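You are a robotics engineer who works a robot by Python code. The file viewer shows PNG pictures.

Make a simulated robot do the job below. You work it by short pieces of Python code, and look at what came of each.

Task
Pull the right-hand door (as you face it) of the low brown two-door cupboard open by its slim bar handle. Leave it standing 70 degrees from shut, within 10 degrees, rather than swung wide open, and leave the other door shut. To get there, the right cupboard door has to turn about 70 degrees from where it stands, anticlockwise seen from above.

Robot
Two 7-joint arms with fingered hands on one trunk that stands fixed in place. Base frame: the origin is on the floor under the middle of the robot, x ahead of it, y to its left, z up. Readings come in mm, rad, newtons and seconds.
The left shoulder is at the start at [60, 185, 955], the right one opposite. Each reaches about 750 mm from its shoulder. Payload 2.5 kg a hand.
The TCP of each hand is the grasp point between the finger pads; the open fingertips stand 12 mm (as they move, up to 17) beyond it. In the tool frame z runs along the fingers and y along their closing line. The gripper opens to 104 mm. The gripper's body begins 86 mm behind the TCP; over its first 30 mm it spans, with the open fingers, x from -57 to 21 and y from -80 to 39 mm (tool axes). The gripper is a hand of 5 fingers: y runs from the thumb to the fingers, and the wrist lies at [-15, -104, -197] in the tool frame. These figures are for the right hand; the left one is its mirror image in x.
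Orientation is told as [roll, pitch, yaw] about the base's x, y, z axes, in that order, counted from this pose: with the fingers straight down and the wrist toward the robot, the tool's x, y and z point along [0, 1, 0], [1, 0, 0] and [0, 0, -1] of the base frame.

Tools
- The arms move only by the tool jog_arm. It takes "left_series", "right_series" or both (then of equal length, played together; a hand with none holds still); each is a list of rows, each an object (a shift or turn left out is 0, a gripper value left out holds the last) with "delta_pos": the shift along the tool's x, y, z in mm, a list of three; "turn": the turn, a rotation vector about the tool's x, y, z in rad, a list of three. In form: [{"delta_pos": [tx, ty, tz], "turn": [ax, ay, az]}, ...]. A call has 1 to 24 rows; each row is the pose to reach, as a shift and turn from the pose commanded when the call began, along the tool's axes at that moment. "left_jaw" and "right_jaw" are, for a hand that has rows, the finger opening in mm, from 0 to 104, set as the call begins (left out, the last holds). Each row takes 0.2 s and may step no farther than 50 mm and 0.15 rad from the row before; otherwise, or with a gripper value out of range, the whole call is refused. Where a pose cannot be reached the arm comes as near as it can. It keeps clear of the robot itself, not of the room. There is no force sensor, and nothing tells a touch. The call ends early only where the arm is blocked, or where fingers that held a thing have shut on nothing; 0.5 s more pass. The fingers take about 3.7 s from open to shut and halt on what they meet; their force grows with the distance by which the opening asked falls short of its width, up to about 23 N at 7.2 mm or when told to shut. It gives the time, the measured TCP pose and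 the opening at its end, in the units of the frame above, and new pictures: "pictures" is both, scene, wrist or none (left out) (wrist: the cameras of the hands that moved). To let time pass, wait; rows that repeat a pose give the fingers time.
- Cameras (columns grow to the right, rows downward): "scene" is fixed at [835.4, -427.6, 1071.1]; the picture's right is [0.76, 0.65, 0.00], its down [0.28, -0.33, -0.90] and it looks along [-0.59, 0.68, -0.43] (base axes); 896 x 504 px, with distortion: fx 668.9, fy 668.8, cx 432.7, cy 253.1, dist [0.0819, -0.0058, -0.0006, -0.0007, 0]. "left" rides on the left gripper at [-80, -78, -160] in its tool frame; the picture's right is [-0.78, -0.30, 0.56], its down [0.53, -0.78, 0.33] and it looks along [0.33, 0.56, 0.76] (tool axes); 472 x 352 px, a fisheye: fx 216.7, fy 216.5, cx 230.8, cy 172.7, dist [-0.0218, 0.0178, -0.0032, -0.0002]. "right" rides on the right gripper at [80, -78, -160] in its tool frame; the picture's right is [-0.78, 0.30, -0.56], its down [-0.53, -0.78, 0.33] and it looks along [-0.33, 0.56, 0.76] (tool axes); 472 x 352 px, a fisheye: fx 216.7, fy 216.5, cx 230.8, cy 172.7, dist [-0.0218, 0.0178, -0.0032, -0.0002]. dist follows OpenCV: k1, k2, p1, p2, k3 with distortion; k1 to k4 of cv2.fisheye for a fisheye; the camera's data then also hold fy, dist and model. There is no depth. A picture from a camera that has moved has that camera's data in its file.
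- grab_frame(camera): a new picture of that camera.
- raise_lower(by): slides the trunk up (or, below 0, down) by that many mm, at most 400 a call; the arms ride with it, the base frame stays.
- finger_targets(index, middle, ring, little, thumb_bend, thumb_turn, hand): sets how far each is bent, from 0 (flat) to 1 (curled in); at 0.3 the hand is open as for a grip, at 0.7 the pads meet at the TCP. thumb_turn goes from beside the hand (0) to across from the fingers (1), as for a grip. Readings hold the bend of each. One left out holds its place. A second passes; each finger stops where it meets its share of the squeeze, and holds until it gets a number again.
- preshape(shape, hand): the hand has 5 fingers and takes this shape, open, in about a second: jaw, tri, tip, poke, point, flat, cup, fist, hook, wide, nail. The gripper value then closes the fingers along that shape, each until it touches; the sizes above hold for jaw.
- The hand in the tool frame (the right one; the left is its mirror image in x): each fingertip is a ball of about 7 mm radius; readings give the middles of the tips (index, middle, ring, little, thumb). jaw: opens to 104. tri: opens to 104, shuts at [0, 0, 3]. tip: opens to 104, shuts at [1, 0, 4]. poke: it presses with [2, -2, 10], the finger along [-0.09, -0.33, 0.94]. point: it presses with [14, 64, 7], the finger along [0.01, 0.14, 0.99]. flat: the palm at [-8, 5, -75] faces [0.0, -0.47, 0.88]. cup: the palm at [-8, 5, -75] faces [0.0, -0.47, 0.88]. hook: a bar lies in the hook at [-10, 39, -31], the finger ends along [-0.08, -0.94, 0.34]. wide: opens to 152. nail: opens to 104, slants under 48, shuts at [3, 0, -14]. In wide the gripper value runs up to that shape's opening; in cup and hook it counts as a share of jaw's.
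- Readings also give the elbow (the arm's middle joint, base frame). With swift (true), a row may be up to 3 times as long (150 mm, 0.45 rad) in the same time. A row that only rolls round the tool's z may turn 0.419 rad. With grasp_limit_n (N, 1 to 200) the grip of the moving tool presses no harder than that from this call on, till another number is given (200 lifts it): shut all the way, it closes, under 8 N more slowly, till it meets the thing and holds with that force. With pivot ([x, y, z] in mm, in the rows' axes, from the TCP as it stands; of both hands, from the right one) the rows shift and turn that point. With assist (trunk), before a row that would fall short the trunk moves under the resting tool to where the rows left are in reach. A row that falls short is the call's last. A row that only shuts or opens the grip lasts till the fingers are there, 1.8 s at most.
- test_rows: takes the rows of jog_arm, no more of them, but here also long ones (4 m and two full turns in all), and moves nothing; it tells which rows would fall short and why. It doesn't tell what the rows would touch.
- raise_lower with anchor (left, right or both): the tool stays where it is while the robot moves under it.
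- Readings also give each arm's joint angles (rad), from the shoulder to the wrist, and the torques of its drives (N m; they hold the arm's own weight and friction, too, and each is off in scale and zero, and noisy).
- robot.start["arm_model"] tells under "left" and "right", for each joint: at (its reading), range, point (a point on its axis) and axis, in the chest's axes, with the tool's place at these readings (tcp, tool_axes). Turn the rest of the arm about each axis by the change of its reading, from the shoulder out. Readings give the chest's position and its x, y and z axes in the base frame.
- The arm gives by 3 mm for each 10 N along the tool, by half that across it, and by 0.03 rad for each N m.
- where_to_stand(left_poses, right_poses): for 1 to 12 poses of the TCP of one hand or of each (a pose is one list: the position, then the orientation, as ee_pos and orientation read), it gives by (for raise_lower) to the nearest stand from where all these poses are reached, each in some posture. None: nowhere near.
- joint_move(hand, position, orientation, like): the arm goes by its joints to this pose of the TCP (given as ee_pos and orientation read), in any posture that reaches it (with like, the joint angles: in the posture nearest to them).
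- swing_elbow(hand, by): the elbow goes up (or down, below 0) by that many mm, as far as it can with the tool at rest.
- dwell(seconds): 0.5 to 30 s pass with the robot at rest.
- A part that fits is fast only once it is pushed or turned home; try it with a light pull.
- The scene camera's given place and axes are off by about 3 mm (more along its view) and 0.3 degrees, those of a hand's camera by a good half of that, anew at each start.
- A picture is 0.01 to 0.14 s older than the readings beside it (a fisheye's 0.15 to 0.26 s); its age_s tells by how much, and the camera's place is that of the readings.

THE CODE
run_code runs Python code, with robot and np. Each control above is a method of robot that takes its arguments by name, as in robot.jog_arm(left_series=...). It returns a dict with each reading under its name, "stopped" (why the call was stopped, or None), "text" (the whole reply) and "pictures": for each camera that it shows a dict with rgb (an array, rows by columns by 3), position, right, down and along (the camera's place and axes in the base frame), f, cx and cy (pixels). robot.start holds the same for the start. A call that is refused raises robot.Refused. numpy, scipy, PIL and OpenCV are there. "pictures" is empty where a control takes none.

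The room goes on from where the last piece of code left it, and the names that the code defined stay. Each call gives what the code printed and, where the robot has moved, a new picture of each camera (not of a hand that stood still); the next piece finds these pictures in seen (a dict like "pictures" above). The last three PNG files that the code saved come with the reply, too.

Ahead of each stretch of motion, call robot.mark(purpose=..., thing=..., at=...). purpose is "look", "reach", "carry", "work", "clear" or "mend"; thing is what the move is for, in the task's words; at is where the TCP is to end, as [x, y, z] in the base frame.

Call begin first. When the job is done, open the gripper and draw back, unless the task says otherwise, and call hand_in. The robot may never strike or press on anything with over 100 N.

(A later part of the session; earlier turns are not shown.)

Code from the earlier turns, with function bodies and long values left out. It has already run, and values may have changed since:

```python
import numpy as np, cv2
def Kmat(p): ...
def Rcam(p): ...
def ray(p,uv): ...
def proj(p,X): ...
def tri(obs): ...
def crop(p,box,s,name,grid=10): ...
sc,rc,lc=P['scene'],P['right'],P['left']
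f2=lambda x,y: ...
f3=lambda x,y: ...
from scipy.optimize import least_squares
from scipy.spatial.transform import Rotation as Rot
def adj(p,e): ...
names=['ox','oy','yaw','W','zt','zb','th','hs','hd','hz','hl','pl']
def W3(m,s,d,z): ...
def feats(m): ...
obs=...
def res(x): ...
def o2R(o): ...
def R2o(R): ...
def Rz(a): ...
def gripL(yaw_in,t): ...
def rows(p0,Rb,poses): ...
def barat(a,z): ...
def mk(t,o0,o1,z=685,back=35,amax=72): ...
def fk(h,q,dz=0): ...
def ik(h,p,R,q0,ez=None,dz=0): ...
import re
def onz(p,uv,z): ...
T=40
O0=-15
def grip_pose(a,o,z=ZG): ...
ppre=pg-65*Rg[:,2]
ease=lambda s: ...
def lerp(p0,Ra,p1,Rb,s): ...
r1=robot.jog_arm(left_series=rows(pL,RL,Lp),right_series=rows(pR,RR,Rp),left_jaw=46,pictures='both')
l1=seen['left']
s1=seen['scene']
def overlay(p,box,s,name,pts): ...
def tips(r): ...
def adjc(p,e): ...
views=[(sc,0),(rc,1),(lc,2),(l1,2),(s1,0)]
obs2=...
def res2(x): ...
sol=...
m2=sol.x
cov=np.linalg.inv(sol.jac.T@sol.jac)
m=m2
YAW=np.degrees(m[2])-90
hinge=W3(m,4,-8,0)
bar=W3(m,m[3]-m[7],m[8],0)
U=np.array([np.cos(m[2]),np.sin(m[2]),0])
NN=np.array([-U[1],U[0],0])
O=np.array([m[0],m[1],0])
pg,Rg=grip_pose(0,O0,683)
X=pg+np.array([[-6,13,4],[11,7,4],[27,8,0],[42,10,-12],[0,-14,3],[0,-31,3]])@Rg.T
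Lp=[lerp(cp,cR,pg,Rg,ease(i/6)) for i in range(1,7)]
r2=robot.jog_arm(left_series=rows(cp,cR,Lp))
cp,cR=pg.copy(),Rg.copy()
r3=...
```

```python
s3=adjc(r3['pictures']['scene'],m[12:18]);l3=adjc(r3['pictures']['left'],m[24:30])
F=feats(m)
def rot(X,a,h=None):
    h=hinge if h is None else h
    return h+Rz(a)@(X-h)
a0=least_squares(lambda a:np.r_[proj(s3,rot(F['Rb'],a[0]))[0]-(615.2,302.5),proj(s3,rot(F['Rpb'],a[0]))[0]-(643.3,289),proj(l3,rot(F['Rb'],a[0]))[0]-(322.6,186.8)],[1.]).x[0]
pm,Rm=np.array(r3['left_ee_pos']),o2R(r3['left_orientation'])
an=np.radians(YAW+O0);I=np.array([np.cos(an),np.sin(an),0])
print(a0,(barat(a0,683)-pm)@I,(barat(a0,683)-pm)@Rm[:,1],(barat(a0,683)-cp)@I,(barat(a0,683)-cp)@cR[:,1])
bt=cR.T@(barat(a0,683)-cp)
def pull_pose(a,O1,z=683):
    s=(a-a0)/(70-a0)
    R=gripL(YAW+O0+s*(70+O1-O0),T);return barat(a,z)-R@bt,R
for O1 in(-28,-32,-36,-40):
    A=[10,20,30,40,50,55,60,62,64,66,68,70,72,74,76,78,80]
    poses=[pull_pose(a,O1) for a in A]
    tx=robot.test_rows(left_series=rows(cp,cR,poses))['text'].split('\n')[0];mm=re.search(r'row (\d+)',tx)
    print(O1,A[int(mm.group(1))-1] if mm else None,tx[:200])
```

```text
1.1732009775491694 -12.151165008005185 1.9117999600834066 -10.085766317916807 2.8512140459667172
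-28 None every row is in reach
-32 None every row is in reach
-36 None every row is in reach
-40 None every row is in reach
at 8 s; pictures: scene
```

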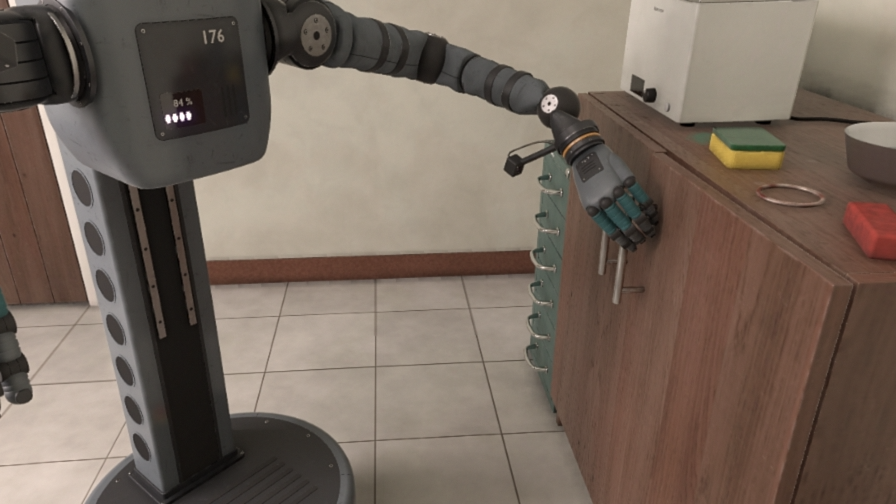

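```python
O1=-30
def doordist(X,a):
    Y=(np.atleast_2d(X)-hinge)@Rz(a)+hinge-O
    s,d,z=Y@U,Y@NN,Y[:,2]
    return np.sqrt((s-np.clip(s,0,m[3]))**2+(d-np.clip(d,-17,0))**2+(z-np.clip(z,86,797))**2)
q3=np.array(r3['left_joint angles'])
for ez in(720,760,800,840,880):
    q=q3.copy();out=[]
    for a in range(5,71,5):
        p,R=pull_pose(a,O1);q,e,el=ik('left',p,R,q,ez);pts=fk('left',q)[2]
        seg=np.r_[np.linspace(pts[1],pts[3],20),np.linspace(pts[3],pts[5],20)]
        out.append(int(doordist(seg,a).min()))
    print(ez,out,q)
```

```text
720 [147, 146, 145, 143, 142, 141, 140, 138, 132, 124, 118, 116, 122, 123] [ 0.438 -0.374 -0.667  1.508 -0.902 -1.732  0.106]
760 [147, 146, 145, 143, 142, 141, 140, 135, 124, 113, 104, 101, 99, 102] [ 0.707 -0.136 -0.999  1.507 -0.434 -1.964  0.409]
800 [147, 146, 145, 143, 142, 141, 140, 131, 118, 106, 94, 84, 82, 83] [ 1.095  0.007 -1.447  1.504  0.213 -2.007  0.882]
840 [147, 146, 144, 143, 142, 141, 139, 129, 115, 102, 92, 85, 83, 84] [ 1.126  0.01  -1.482  1.507  0.262 -2.005  0.918]
880 [147, 146, 144, 143, 142, 141, 138, 128, 115, 104, 96, 91, 89, 90] [ 1.299  0.008 -1.678  1.507  0.518 -1.936  1.101]
at 8 s; pictures: none, as the robot has not moved
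```

```python
robot.mark(purpose='work',thing='right cupboard door, pulled open by its slim bar handle',at=pull_pose(70,O1)[0].tolist())
N=15
Lp=[pull_pose(a0+(35-a0)*ease(i/N),O1) for i in range(1,N+1)]
r4=robot.jog_arm(left_series=rows(cp,cR,Lp),pictures='both')
print(r4['stopped']);print(r4['text']);print(Lp[-1][0],R2o(Lp[-1][1]))
if r4['stopped'] is None: cp,cR=Lp[-1]
def doorfeats(a,h=None): return {k:(rot(v,a,h) if k in('TO','TOb','TG','TGb','BO','BG','Rt','Rb','Rpt','Rpb') else v) for k,v in F.items()}
s4=adjc(r4['pictures']['scene'],m[12:18]);l4=adjc(r4['pictures']['left'],m[24:30])
overlay(l4,(60,40,460,345),3,'a.png',{**doorfeats(35),**tips(r4)})
overlay(s4,(440,150,620,380),5,'b.png',{**doorfeats(35),**tips(r4)})
overlay(s4,(780,240,896,340),8,'c.png',doorfeats(35))
```

```text
None
time_s: 11.8
left_ee_pos: [407.2, 224.7, 684.2]
left_orientation: [0.705, -0.002, -0.572]
left_finger_gap: 0.1
left_shape: jaw
left_bend: [0.71, 0.72, 0.71, 0.7, 0.7, 1.0]
left_fingertips: [[-1.8, 4.8, 2.3], [10.5, 0.7, 1.9], [27.1, 2.6, 0.1], [41.8, 5.9, -11.8], [1.1, -4.1, 0.7]]
left_joint angles: [0.23, 0.897, -0.63, 2.412, 0.061, -1.443, 0.152]
left_joint torques: [6.84, 3.54, 4.36, 2.74, -1.51, 1.3, 0.18]
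left_elbow: [118.3, 387.7, 784.9]
right_ee_pos: [369.8, -335.3, 825.2]
right_orientation: [0.001, 0.003, 0.003]
right_finger_gap: 103.6
right_shape: jaw
right_bend: [0.3, 0.3, 0.3, 0.3, 0.3, 0.97]
right_fingertips: [[5.4, 58.1, 2.7], [-10.8, 59.6, 4.3], [-28.0, 58.8, -0.1], [-42.8, 56.4, -19.5], [-0.3, -59.2, 2.2]]
right_joint angles: [1.637, 1.717, -1.34, 2.213, -1.716, 1.25, -2.613]
right_joint torques: [4.3, -0.34, 4.38, -0.13, -0.34, -0.64, 0.02]
right_elbow: [41.3, -452.6, 958.5]
left joints allow a turn about the tool's z of: [4.363, -2.269]
trunk travel left (down, up): [-510.0, 340.0]
chest position: [-0.3, -1.0, 955.5]
chest axes: [[1.0, 0.0001, -0.0009], [-0.0001, 1.0, 0.0007], [0.0009, -0.0007, 1.0]]
[411.064 225.626 683.   ] [ 0.698  0.    -0.571]
at 12 s; pictures: scene, left, a.png, b.png, c.png
```

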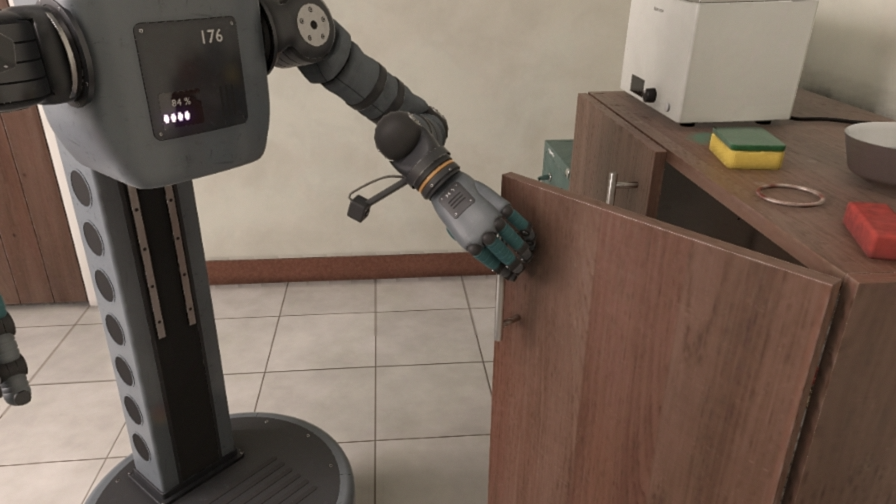

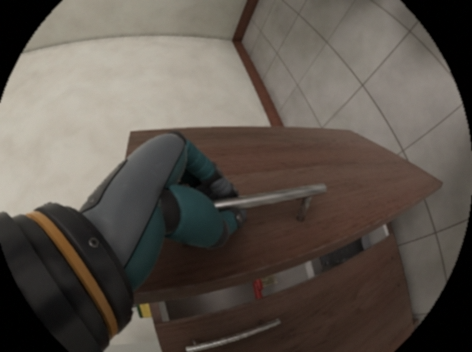

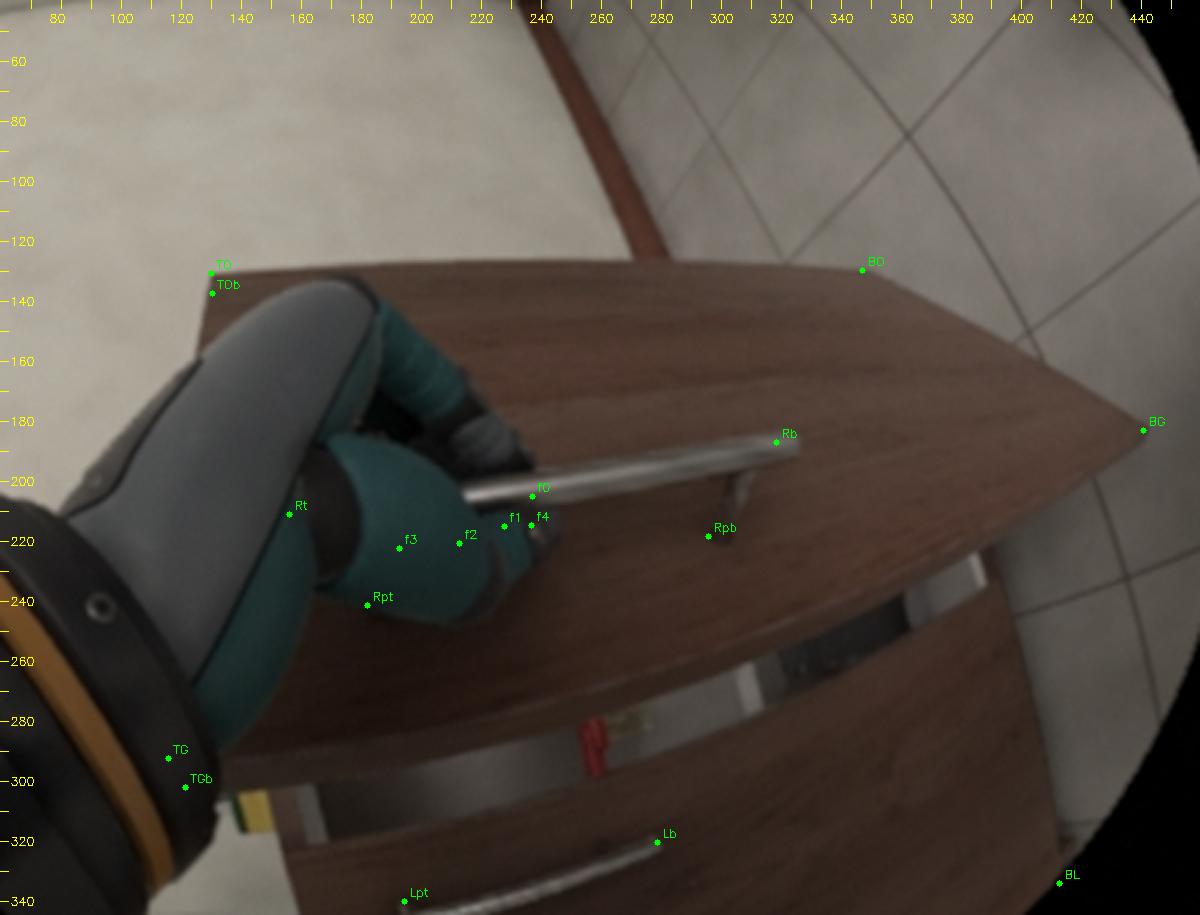

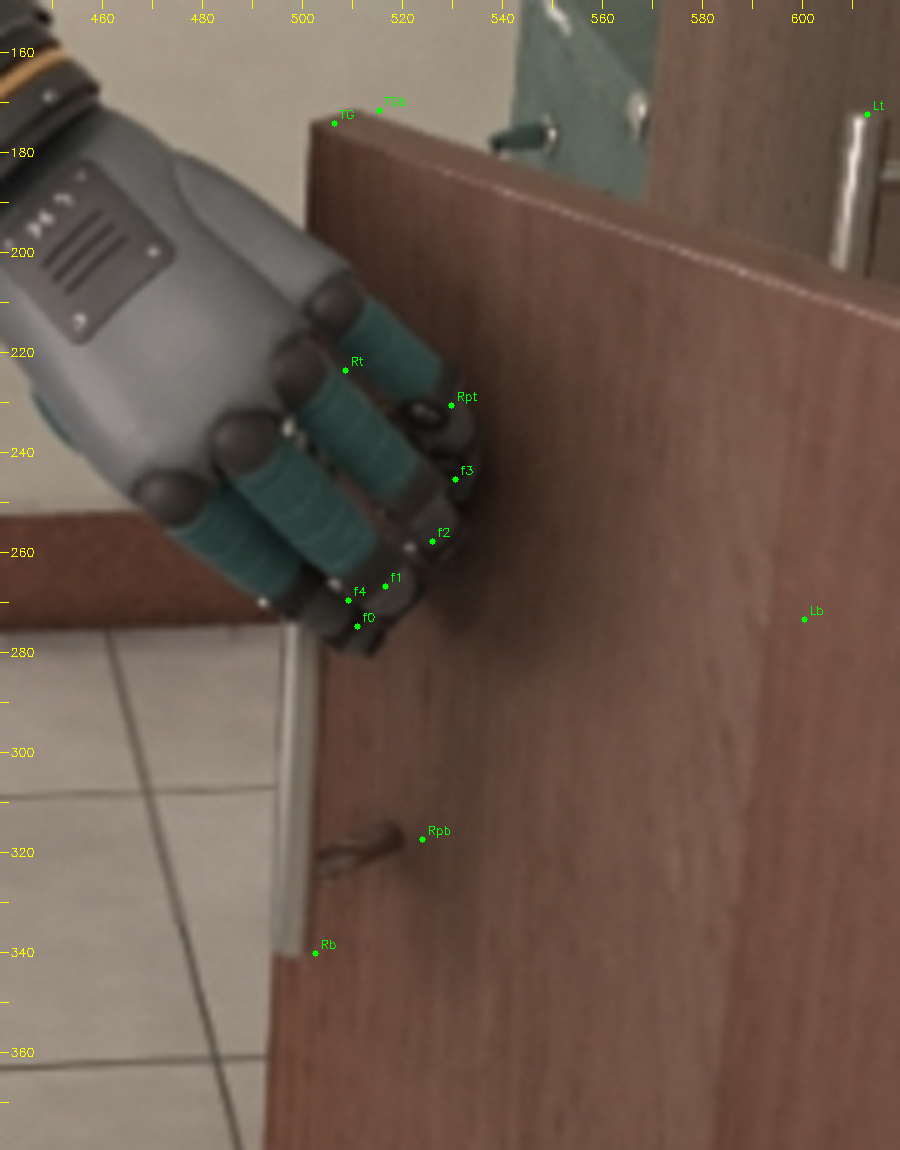

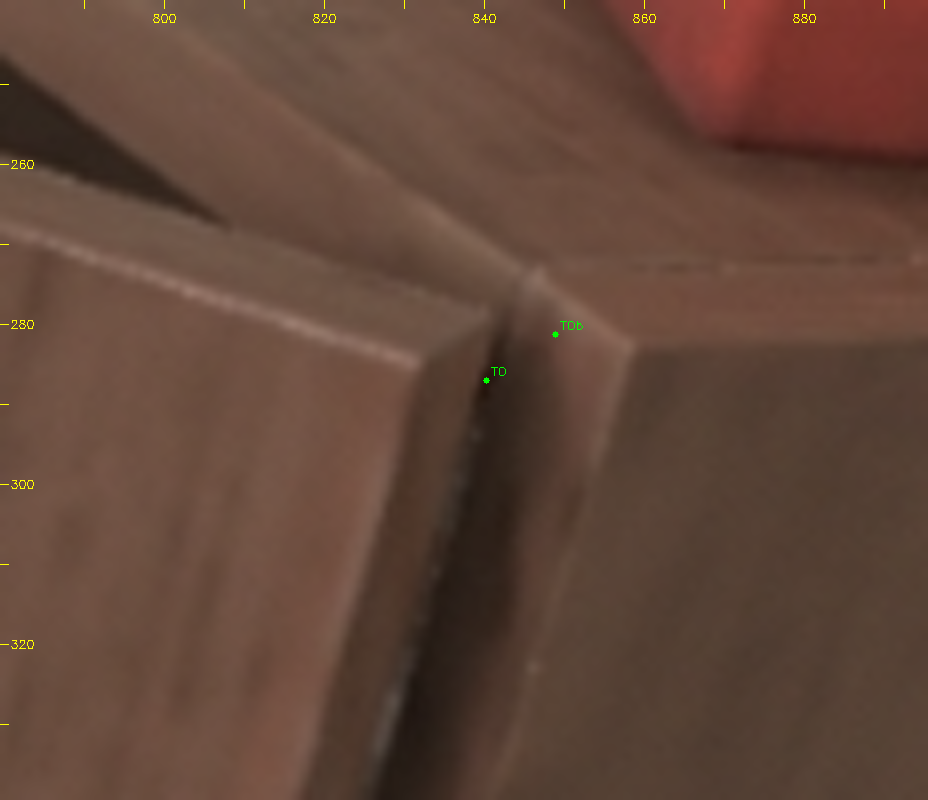

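```python
ob=[(s4,'TO',(831.8,285)),(s4,'TOb',(841,279)),(s4,'TG',(502,174)),(s4,'TGb',(511,171.5)),(s4,'Rb',(497.5,340.5)),(s4,'Rpb',(518.5,317.3)),(l4,'Rb',(324,187.8)),(l4,'Rpb',(300.5,218.5))]
def rr(x):
    h=W3(m,x[1],x[2],0);return np.concatenate([proj(c,rot(F[k],x[0],h))[0]-uv for c,k,uv in ob])
so=least_squares(rr,[35,0,0.]);print(so.x,rr(so.x))
a1=so.x[0];hinge=W3(m,so.x[1],so.x[2],0)
pm,Rm=np.array(r4['left_ee_pos']),o2R(r4['left_orientation'])
print(hinge,'bar in hand',Rm.T@(barat(a1,pm[2])-pm),bt,'new cmd',pull_pose(a1,O1)[0],cp)
N=16
Lp=[pull_pose(a1+(70-a1)*ease(i/N),O1) for i in range(1,N+1)]
off=cp-pull_pose(a1,O1)[0]
Lp=[(p+off*max(0,1-(i+1)/3),R) for i,(p,R) in enumerate(Lp)]
pe,Re=Lp[-1]
ye=YAW+70+O1;Ie=np.array([np.cos(np.radians(ye)),np.sin(np.radians(ye)),0])
W=[(pe-d*Re[:,2],Re) for d in(20,40,60,80,100,120)]
print(pe,robot.test_rows(left_series=rows(cp,cR,Lp+W))['text'])
```

```text
[35.325 -1.303  0.625] [ 0.16   0.05  -0.456  0.356 -0.974 -0.298 -0.941 -0.426  0.249 -1.243  0.521 -0.709 -1.43  -0.938 -1.24   0.564]
[755.98  193.829   0.   ] bar in hand [-9.625  1.736 -8.185] [-7.726  2.851 -6.483] new cmd [404.832 223.176 683.   ] [411.064 225.626 683.   ]
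[451.737  18.505 683.   ] every row is in reach
left fingertips at the last pose, as now bent (base frame): [[449.0, -60.0, 772.0], [445.0, -51.0, 781.0], [448.0, -40.0, 793.0], [452.0, -36.0, 812.0], [441.0, -59.0, 776.0]]
at 12 s; pictures: scene
```

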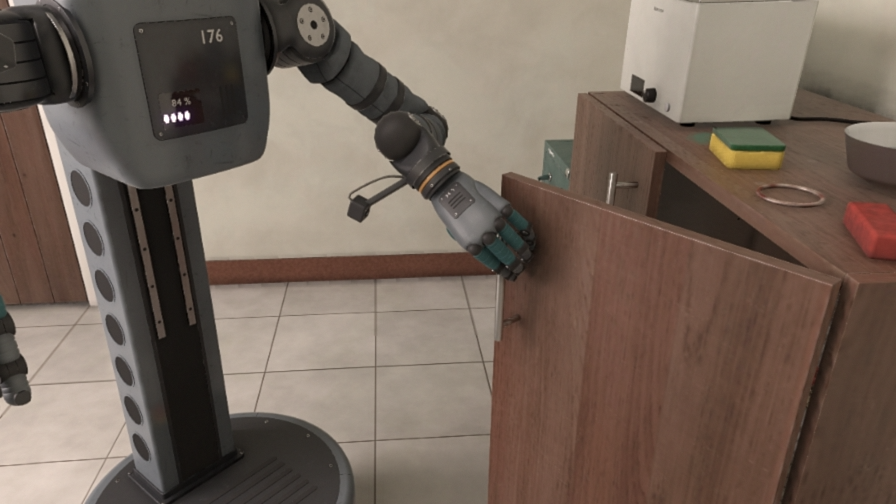

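```python
robot.mark(purpose='work',thing='right cupboard door, pulled open by its slim bar handle',at=pe.tolist())
r5=robot.jog_arm(left_series=rows(cp,cR,Lp),pictures='both')
print(r5['stopped']);print(r5['text']);print(Lp[-1][0],R2o(Lp[-1][1]))
if r5['stopped'] is None: cp,cR=Lp[-1]
s5=adjc(r5['pictures']['scene'],m[12:18]);l5=adjc(r5['pictures']['left'],m[24:30])
overlay(l5,(60,40,460,345),3,'a.png',{**doorfeats(70),**tips(r5)})
overlay(s5,(330,180,560,460),4,'b.png',{**doorfeats(70),**tips(r5)})
```

```text
None
time_s: 15.6
left_ee_pos: [451.0, 16.8, 683.7]
left_orientation: [0.709, 0.003, -0.084]
left_finger_gap: 0.1
left_shape: jaw
left_bend: [0.7, 0.72, 0.72, 0.7, 0.71, 1.0]
left_fingertips: [[-1.0, 7.6, 4.4], [10.7, 1.5, 1.6], [27.3, -0.4, 0.3], [44.1, 6.3, -11.6], [0.8, -1.2, 0.1]]
left_joint angles: [0.709, -0.133, -1.045, 1.546, -0.424, -2.019, 0.429]
left_joint torques: [7.25, -5.42, 1.39, 4.2, -0.25, 0.06, 0.12]
left_elbow: [240.7, 131.8, 759.5]
right_ee_pos: [368.9, -336.9, 824.2]
right_orientation: [0.001, 0.003, 0.003]
right_finger_gap: 103.6
right_shape: jaw
right_bend: [0.3, 0.3, 0.3, 0.3, 0.3, 0.97]
right_fingertips: [[5.4, 58.1, 2.7], [-10.8, 59.6, 4.3], [-28.0, 58.8, -0.1], [-42.8, 56.4, -19.5], [-0.3, -59.2, 2.2]]
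right_joint angles: [1.641, 1.723, -1.337, 2.222, -1.714, 1.253, -2.609]
right_joint torques: [4.55, -0.72, 4.37, -0.36, -0.35, -0.66, 0.01]
right_elbow: [37.5, -455.2, 957.1]
left joints allow a turn about the tool's z of: [2.094, -0.175]
trunk travel left (down, up): [-510.0, 340.0]
chest position: [4.1, -1.1, 953.6]
chest axes: [[1.0, 0.0, -0.0033], [0.0, 1.0, 0.002], [0.0033, -0.002, 1.0]]
[451.737  18.505 683.   ] [ 0.698  0.    -0.083]
at 16 s; pictures: scene, left, a.png, b.png
```

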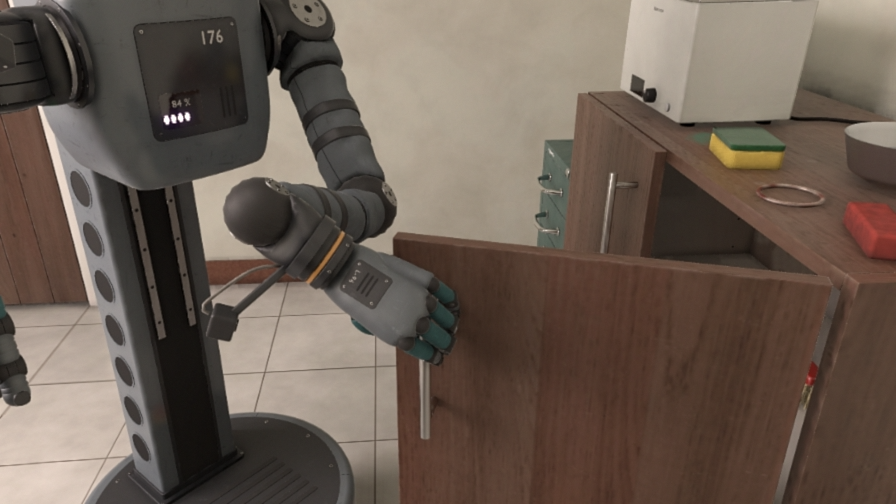

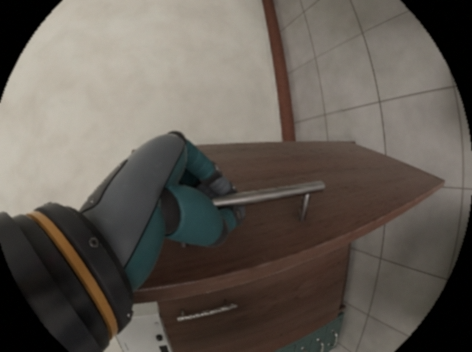

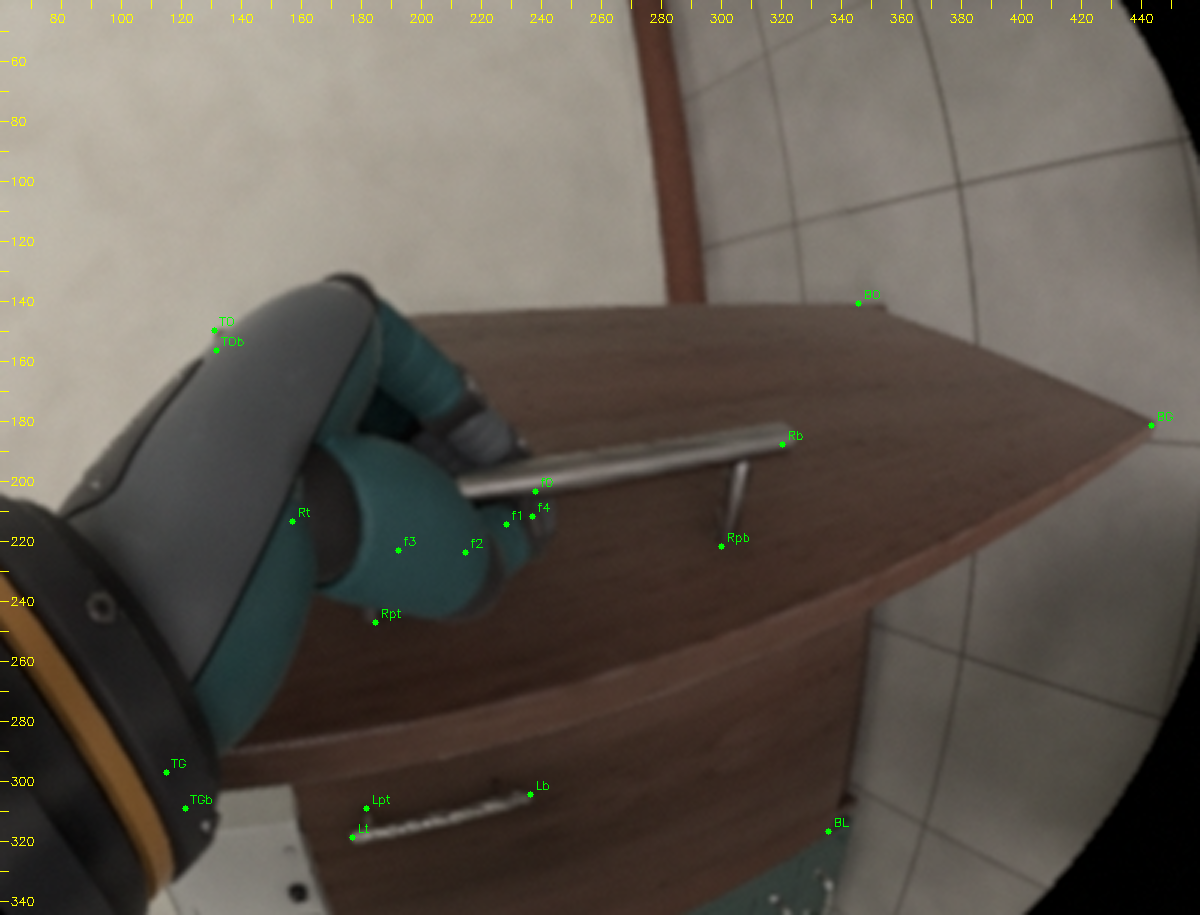

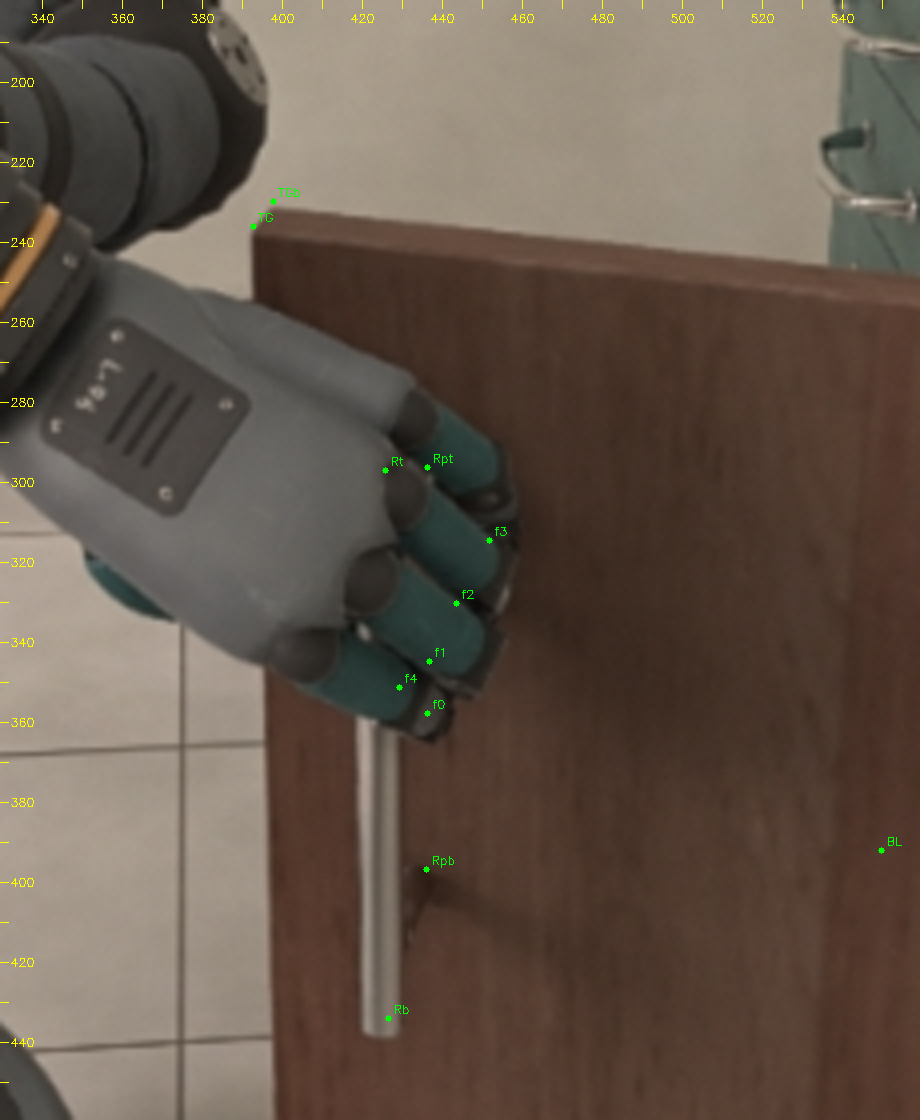

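```python
ob=[(s5,'TG',(392.8,237.8)),(s5,'TGb',(397.8,231)),(s5,'Rb',(424.7,437)),(l5,'Rb',(322.8,185.5))]
a2=least_squares(lambda x:np.concatenate([proj(c,rot(F[k],x[0]))[0]-uv for c,k,uv in ob]),[70.]).x[0];print(a2)
P0=cp;P1=cp-75*cR[:,2];P2=cp-100*cR[:,2];P3=np.array([415,-70,785.])
Rw=gripL(YAW+70+O1-10,32)
N=12;Wp=[]
for i in range(1,N+1):
    s=ease(i/N);p=(1-s)**3*P0+3*s*(1-s)**2*P1+3*s*s*(1-s)*P2+s**3*P3
    Wp.append((p,lerp(cp,cR,cp,Rw,ease(np.clip((s-.2)/.8,0,1)))[1]))
hp=np.array([[-6,24,4],[11,24,4],[27,24,0],[42,27,-12],[0,-25,3],[0,-38,-25]])
b=barat(a2,0)
for p,R in [(cp,cR)]+Wp:
    X=p+hp@R.T
    out=[]
    for ez in(740,800,860):
        q,e,el=ik('left',p,R,np.array(r5['left_joint angles']),ez);pts=fk('left',q)[2]
        out.append(int(doordist(np.linspace(pts[3],pts[5],20),a2).min()))
    print(p,'door',round(doordist(X,a2).min()-7),'bar',round(np.linalg.norm(np.c_[(X-b)[:,:2],np.maximum(X[:,2]-754,0)],axis=1).min()-13),out,p+R@[15,-104,-197])
print(robot.test_rows(left_series=rows(cp,cR,Wp))['text'])
```

```text
70.487600647862
[451.737  18.505 683.   ] door 5 bar 9 [112, 96, 95] [338.52  -87.585 843.553]
[451.503  15.706 686.347] door 8 bar 8 [115, 98, 98] [338.287 -90.384 846.9  ]
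[450.876   8.339 695.155] door 14 bar 6 [127, 105, 104] [337.66  -97.75  855.708]
[449.928  -1.824 707.296] door 23 bar 6 [133, 114, 113] [ 336.712 -107.913  867.848]
[448.587 -13.108 720.739] door 32 bar 6 [135, 123, 123] [ 335.142 -118.542  881.561]
[446.605 -24.268 733.947] door 41 bar 8 [136, 131, 131] [ 331.626 -125.126  896.605]
[443.636 -34.595 746.022] door 49 bar 15 [137, 136, 136] [ 326.165 -127.207  911.773]
[439.408 -43.837 756.622] door 55 bar 26 [139, 138, 138] [ 319.359 -126.458  925.772]
[433.925 -51.98  765.731] door 61 bar 36 [141, 141, 141] [ 311.888 -125.309  937.719]
[427.638 -59.003 773.383] door 66 bar 46 [144, 144, 143] [ 304.407 -125.667  947.222]
[421.494 -64.689 779.441] door 71 bar 54 [147, 146, 146] [ 297.722 -127.92   954.176]
[416.818 -68.566 783.508] door 75 bar 60 [148, 148, 147] [ 292.894 -130.776  958.502]
[415. -70. 785.] door 77 bar 63 [149, 149, 148] [ 291.064 -132.128  960.014]
left hand would fall short: row 3, 4, 5, 6, 7, 8, 9, 10, 11, 12 (row 3: the arm would meet the robot's body; short by 11.0 mm and 0.0 rad; another posture of the arm reaches the last pose; with assist the robot looks for a place from which the rows are in reach)
left fingertips at the last pose, as now bent (base frame): [[421.0, -72.0, 782.0], [418.0, -62.0, 790.0], [420.0, -50.0, 800.0], [428.0, -43.0, 819.0], [413.0, -71.0, 786.0]]
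at 16 s; pictures: scene
```

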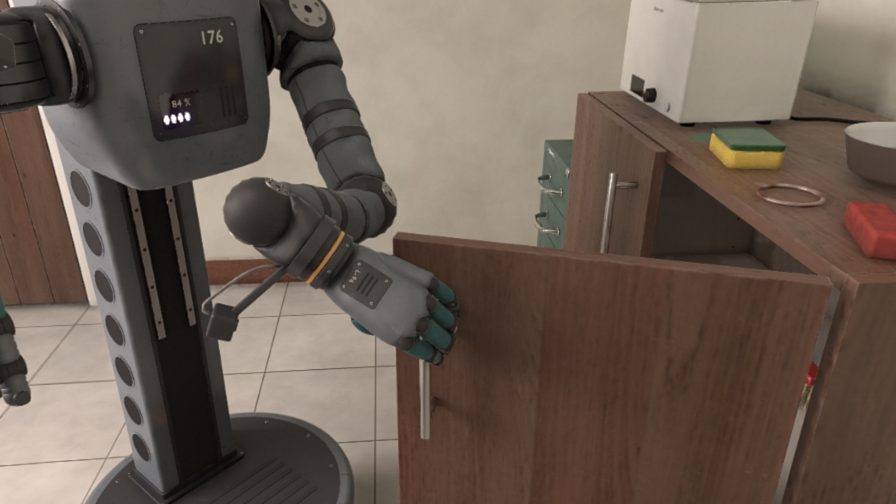

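```python
wr=np.array([15,-104,-197.]);w0=cp+cR@wr
def wd(dw,t1,dyaw,N=12,pw=1):
    out=[]
    for i in range(1,N+1):
        s=ease(i/N);s2=ease(np.clip((s-.4)/.6,0,1))
        R=gripL(YAW+70+O1+dyaw*s2,T+(t1-T)*s)
        out.append((w0+np.array([dw[0]*s2,dw[1]*s2,dw[2]*s**pw])-R@wr,R))
    return out
hp=np.array([[-6,25,4],[11,25,4],[27,25,0],[42,28,-12],[0,-26,3],[0,-39,-25],[50,35,-45]])
for cfg in [((0,0,0),15,0),((0,0,60),15,0),((0,0,120),10,0),((-20,0,140),5,-10),((-30,10,180),0,-10),((0,0,100),40,0)]:
    Wp=wd(*cfg)
    print(cfg,Wp[-1][0],robot.test_rows(left_series=rows(cp,cR,Wp))['text'].split('\n')[0][:170])
    print('  door',[round(doordist(p+hp@R.T,a2).min()-7) for p,R in Wp])
    print('  bar',[round(np.linalg.norm(np.c_[(p+hp@R.T-b)[:,:2],np.maximum((p+hp@R.T)[:,2]-754,0)],axis=1).min()-13) for p,R in Wp])
```

```text
((0, 0, 0), 15, 0) [445.196 -59.863 649.383] every row is in reach
  door [6, 9, 15, 21, 29, 37, 46, 53, 59, 65, 68, 69]
  bar [9, 8, 7, 8, 8, 7, 10, 12, 16, 20, 23, 24]
((0, 0, 60), 15, 0) [445.196 -59.863 709.383] every row is in reach
  door [6, 9, 15, 21, 29, 37, 46, 53, 59, 65, 68, 69]
  bar [9, 8, 7, 8, 8, 7, 10, 12, 16, 20, 23, 24]
((0, 0, 120), 10, 0) [443.777 -76.866 766.941] left hand would fall short: row 6, 7, 8, 9, 10, 11, 12 (row 6: the arm would meet the robot's body; short by 6.0 mm and 0.017 rad; another posture of the arm reaches the 
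  door [6, 10, 17, 25, 34, 44, 53, 62, 70, 77, 81, 82]
  bar [9, 8, 8, 7, 8, 9, 13, 20, 29, 38, 44, 46]
((-20, 0, 140), 5, -10) [ 419.651 -111.947  785.995] left hand would fall short: row 6, 7, 8, 9, 10, 11, 12 (row 6: the arm would meet the robot's body; short by 16.0 mm and 0.07 rad; another posture of the arm reaches the 
  door [6, 11, 19, 28, 39, 52, 67, 82, 95, 103, 109, 110]
  bar [9, 8, 8, 8, 8, 12, 23, 41, 59, 73, 82, 85]
((-30, 10, 180), 0, -10) [ 405.259 -118.605  826.553] left hand would fall short: row 5, 6, 7, 8, 9, 10, 11, 12 (row 5: the arm would meet the robot's body; short by 21.0 mm and 0.087 rad; another posture of the arm reaches 
  door [7, 12, 21, 32, 45, 57, 71, 83, 95, 106, 114, 116]
  bar [9, 7, 8, 8, 9, 18, 35, 57, 79, 96, 108, 112]
((0, 0, 100), 40, 0) [451.737  18.505 783.   ] left hand would fall short: row 5, 6, 7, 8, 9, 10, 11, 12 (row 5: the arm would meet the robot's body; short by 11.0 mm and 0.0 rad; another posture of the arm reaches th
  door [5, 5, 5, 5, 5, 5, 5, 5, 5, 5, 5, 5]
  bar [10, 10, 10, 10, 10, 10, 10, 10, 11, 14, 17, 19]
at 16 s; pictures: scene
```

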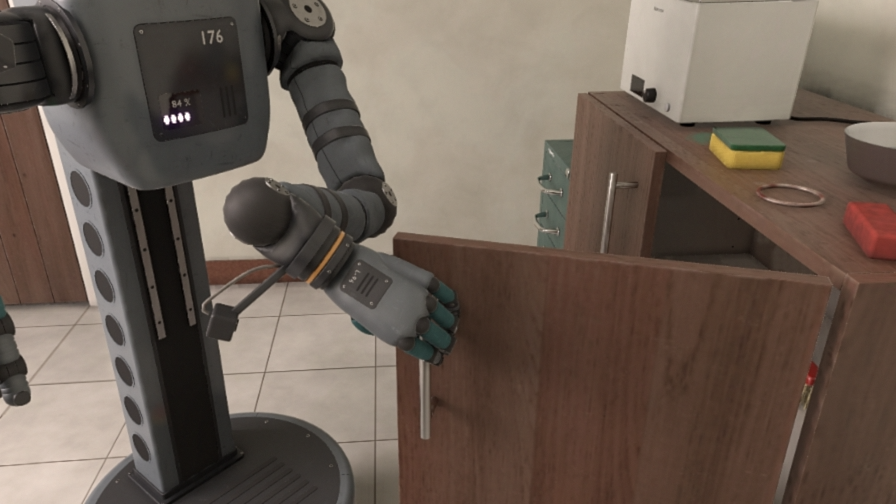

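```python
hb=np.r_[hp,[[58,30,-70],[58,0,-100],[58,-40,-129],[50,-80,-129]]]
for cfg in [((0,0,30),10,-20),((0,0,40),5,-25),((-10,0,30),5,-30),((0,10,40),0,-30),((0,0,20),0,-20)]:
    Wp=wd(*cfg)
    print(cfg,Wp[-1][0],'cam',Wp[-1][0]+Wp[-1][1]@[-80,-78,-160],robot.test_rows(left_series=rows(cp,cR,Wp))['text'].split('\n')[0][:170])
    print('  door',[round(doordist(p+hb@R.T,a2).min()-7) for p,R in Wp])
    print('  bar',[round(np.linalg.norm(np.c_[(p+hb@R.T-b)[:,:2],np.maximum((p+hb@R.T)[:,2]-754,0)],axis=1).min()-13) for p,R in Wp])
```

```text
((0, 0, 30), 10, -20) [ 441.095 -113.512  676.941] cam [ 325.621 -177.593  820.618] every row is in reach
  door [6, 10, 17, 25, 34, 46, 56, 61, 67, 70, 73, 73]
  bar [9, 8, 8, 7, 8, 13, 28, 49, 64, 71, 75, 76]
((0, 0, 40), 5, -25) [ 429.9   -137.292  685.995] cam [ 315.699 -179.843  838.414] every row is in reach
  door [6, 11, 19, 28, 39, 49, 60, 67, 74, 79, 82, 83]
  bar [9, 8, 8, 8, 8, 16, 38, 63, 78, 88, 93, 94]
((-10, 0, 30), 5, -30) [ 415.22  -145.067  675.995] cam [ 297.745 -177.503  828.414] every row is in reach
  door [6, 11, 19, 28, 39, 48, 61, 69, 77, 83, 85, 86]
  bar [9, 8, 8, 8, 8, 16, 40, 66, 84, 95, 100, 101]
((0, 10, 40), 0, -30) [ 415.395 -149.217  686.553] cam [ 305.699 -170.449  846.553] every row is in reach
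  door [7, 12, 21, 32, 44, 50, 60, 66, 72, 77, 80, 81]
  bar [9, 7, 8, 8, 9, 19, 45, 66, 83, 93, 98, 99]
((0, 0, 20), 0, -20) [ 426.666 -144.78   666.553] cam [ 322.324 -184.738  826.553] every row is in reach
  door [7, 12, 21, 32, 42, 48, 58, 67, 74, 79, 82, 83]
  bar [9, 7, 8, 8, 9, 18, 39, 55, 70, 80, 84, 86]
at 16 s; pictures: scene
```

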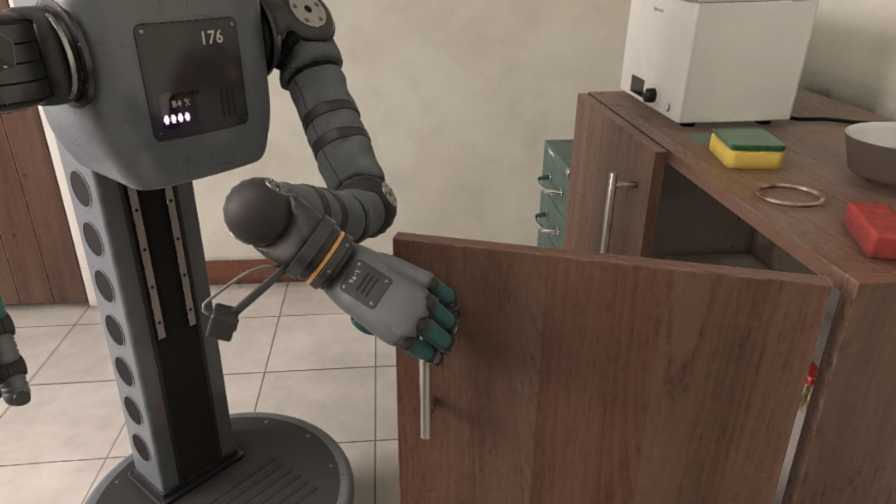

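```python
Wp=wd((-10,0,30),5,-30,N=12)
st=[(np.linalg.norm(Wp[i+1][0]-Wp[i][0]),Rot.from_matrix(Wp[i][1].T@Wp[i+1][1]).magnitude()) for i in range(len(Wp)-1)]
if np.max(st,axis=0)[1]>.145:
    Wp=wd((-10,0,30),5,-25,N=14)
    st=[(np.linalg.norm(Wp[i+1][0]-Wp[i][0]),Rot.from_matrix(Wp[i][1].T@Wp[i+1][1]).magnitude()) for i in range(len(Wp)-1)]
tx=robot.test_rows(left_series=rows(cp,cR,Wp))['text'];print(np.max(st,axis=0),tx[:60])
assert tx.startswith('every') and np.max(st,axis=0)[1]<.15 and np.max(st,axis=0)[0]<50
robot.mark(purpose='clear',thing='slim bar handle of the right cupboard door',at=Wp[-1][0].tolist())
r6=robot.jog_arm(left_series=[{'delta_pos':[0,0,0]}],left_jaw=32)
print(r6['stopped'],r6['left_finger_gap'],r6['left_fingertips'],r6['left_ee_pos'])
if r6['stopped'] is None and r6['left_finger_gap']>27:
    r7=robot.jog_arm(left_series=rows(cp,cR,Wp),left_jaw=80,pictures='both')
    print(r7['stopped']);print(r7['text'])
    if r7['stopped'] is None: cp,cR=Wp[-1]
    s7=adjc(r7['pictures']['scene'],m[12:18])
    overlay(s7,(330,180,560,460),4,'a.png',doorfeats(70))
    overlay(s7,(540,60,720,260),5,'b.png',{k:F[k] for k in('TL','TG','TGb','Lt','Lpt')})
```

```text
[23.962  0.125] every row is in reach
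left fingertips at the last pose, as n
None 31.4 [[-6.1, 23.0, 4.4], [11.1, 23.7, 3.5], [28.0, 23.5, -0.3], [43.2, 26.1, -11.5], [-0.3, -23.8, 3.0]] [451.3, 16.7, 683.7]
None
time_s: 20.9
left_ee_pos: [419.4, -139.3, 678.2]
left_orientation: [0.094, 0.0, -0.519]
left_finger_gap: 78.9
left_shape: jaw
left_bend: [0.4, 0.39, 0.39, 0.4, 0.4, 0.99]
left_fingertips: [[-5.5, 46.4, 3.8], [11.2, 47.0, 4.4], [26.7, 48.2, -0.4], [42.4, 47.2, -14.2], [-0.4, -47.8, 2.9]]
left_joint angles: [0.979, -0.037, -1.272, 1.635, 0.401, -1.539, 0.855]
left_joint torques: [8.3, -2.62, 3.48, 2.62, -0.6, 0.48, 0.01]
left_elbow: [288.0, 153.4, 810.7]
right_ee_pos: [369.0, -337.0, 824.4]
right_orientation: [0.001, 0.003, 0.003]
right_finger_gap: 103.6
right_shape: jaw
right_bend: [0.3, 0.3, 0.3, 0.3, 0.3, 0.97]
right_fingertips: [[5.4, 58.1, 2.7], [-10.8, 59.6, 4.3], [-28.0, 58.8, -0.1], [-42.8, 56.4, -19.5], [-0.3, -59.2, 2.2]]
right_joint angles: [1.641, 1.721, -1.337, 2.222, -1.716, 1.253, -2.609]
right_joint torques: [3.93, 0.13, 4.1, 0.08, -0.44, -0.72, 0.05]
right_elbow: [37.9, -454.2, 958.0]
left joints allow a turn about the tool's z of: [1.745, -0.698]
trunk travel left (down, up): [-510.0, 340.0]
chest position: [2.7, -1.7, 955.5]
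chest axes: [[1.0, 0.0, -0.0029], [0.0, 1.0, 0.0024], [0.0029, -0.0024, 1.0]]
at 21 s; pictures: scene, left, a.png, b.png
```

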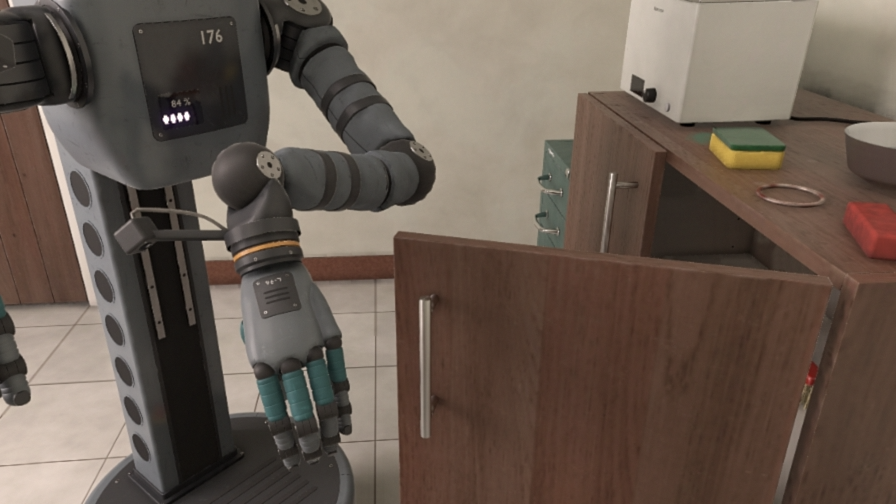

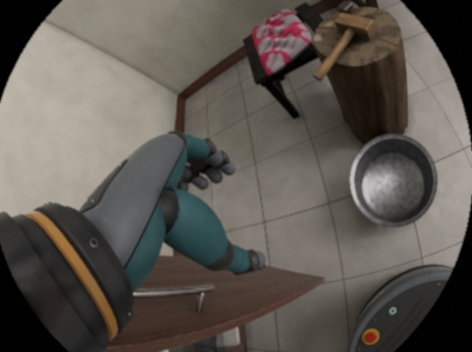

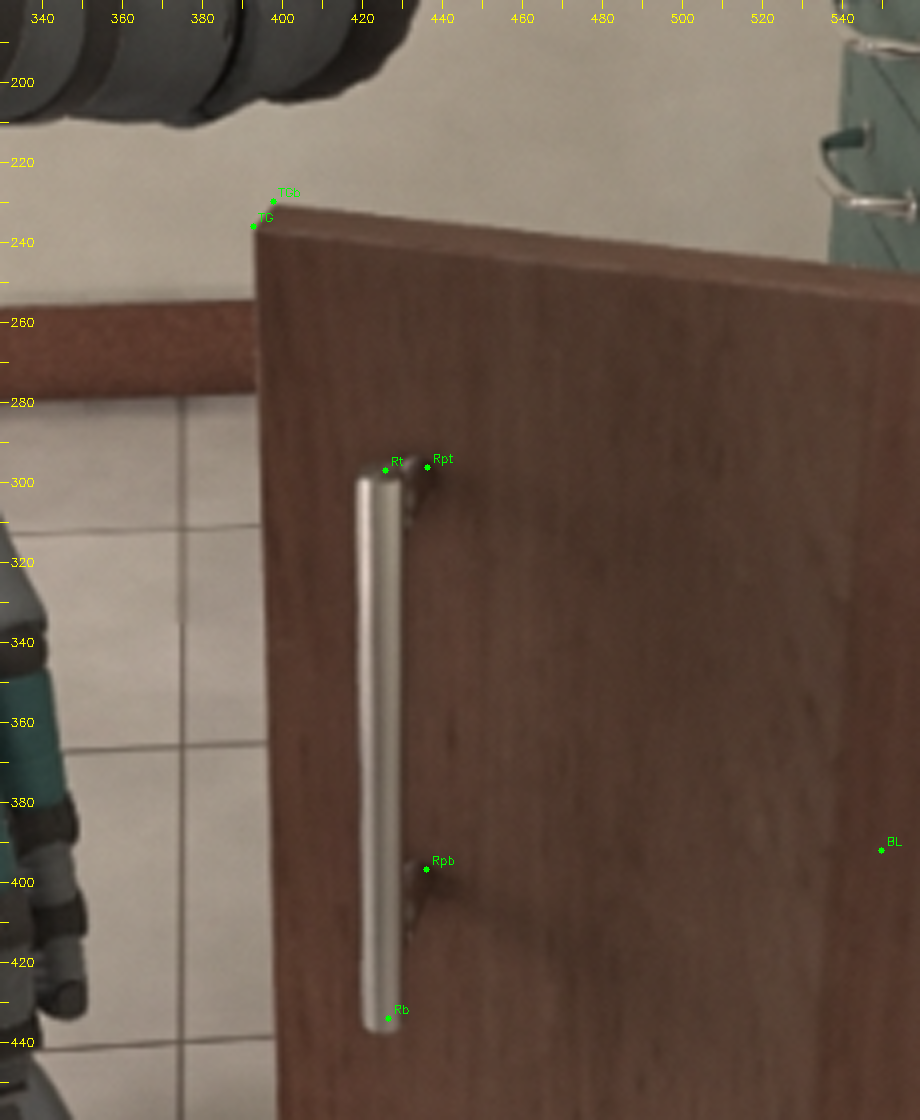

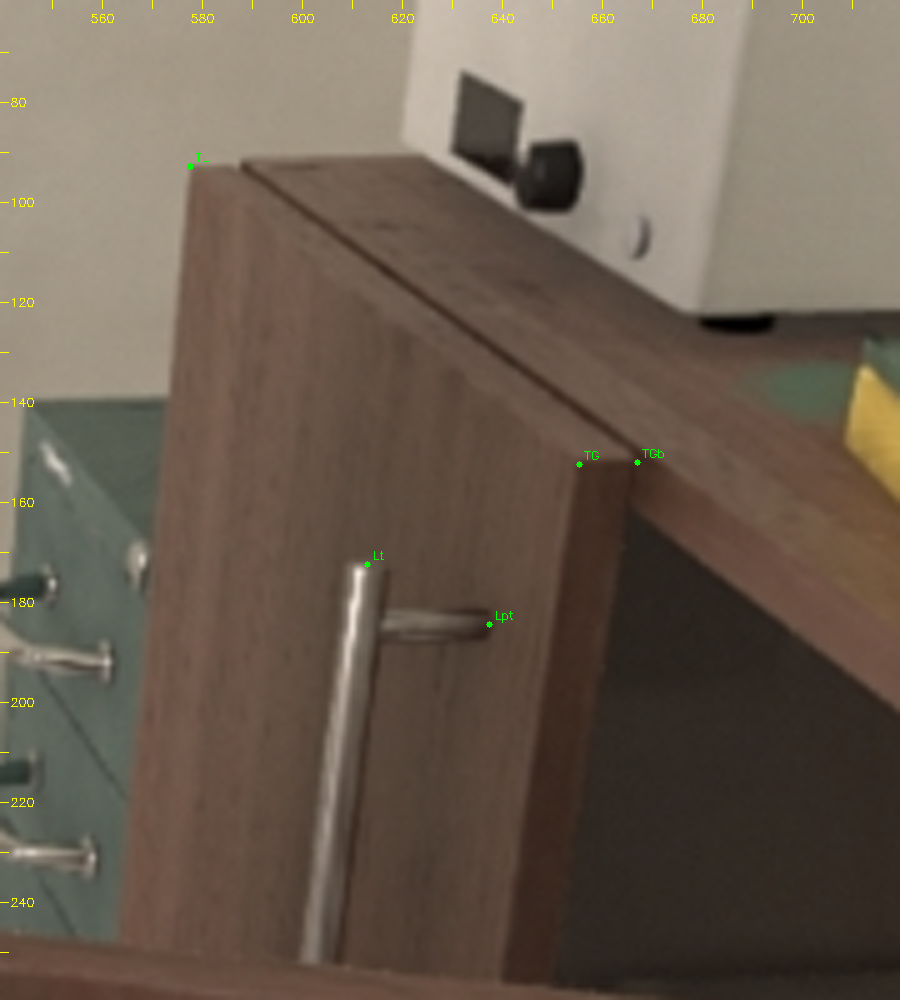

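```python
g=robot.grab_frame(camera='scene')['pictures']['scene']
ga=lambda p:cv2.cvtColor(p['rgb'],cv2.COLOR_RGB2GRAY).astype(np.float32)
print('door drift px',cv2.phaseCorrelate(ga(g)[220:460,370:480].copy(),ga(r7['pictures']['scene'])[220:460,370:480].copy()))
A_=onz(s7,(393.3,236.8),m[4])-hinge
print('door angle',np.degrees(np.arctan2(A_[1],A_[0]))%360-np.degrees(m[2]))
pts=fk('left',np.array(r7['left_joint angles']))[2];print('forearm axis to door',doordist(np.linspace(pts[3],pts[5],30),70.2).min())
```

```text
door drift px ((-0.008468932880546731, 0.012398505767251322), 0.9875908450285593)
door angle 70.1589396677955
forearm axis to door 94.592166802705
at 21 s; pictures: none, as the robot has not moved
```

Request:
hand_in()

```text
Handed in.
```

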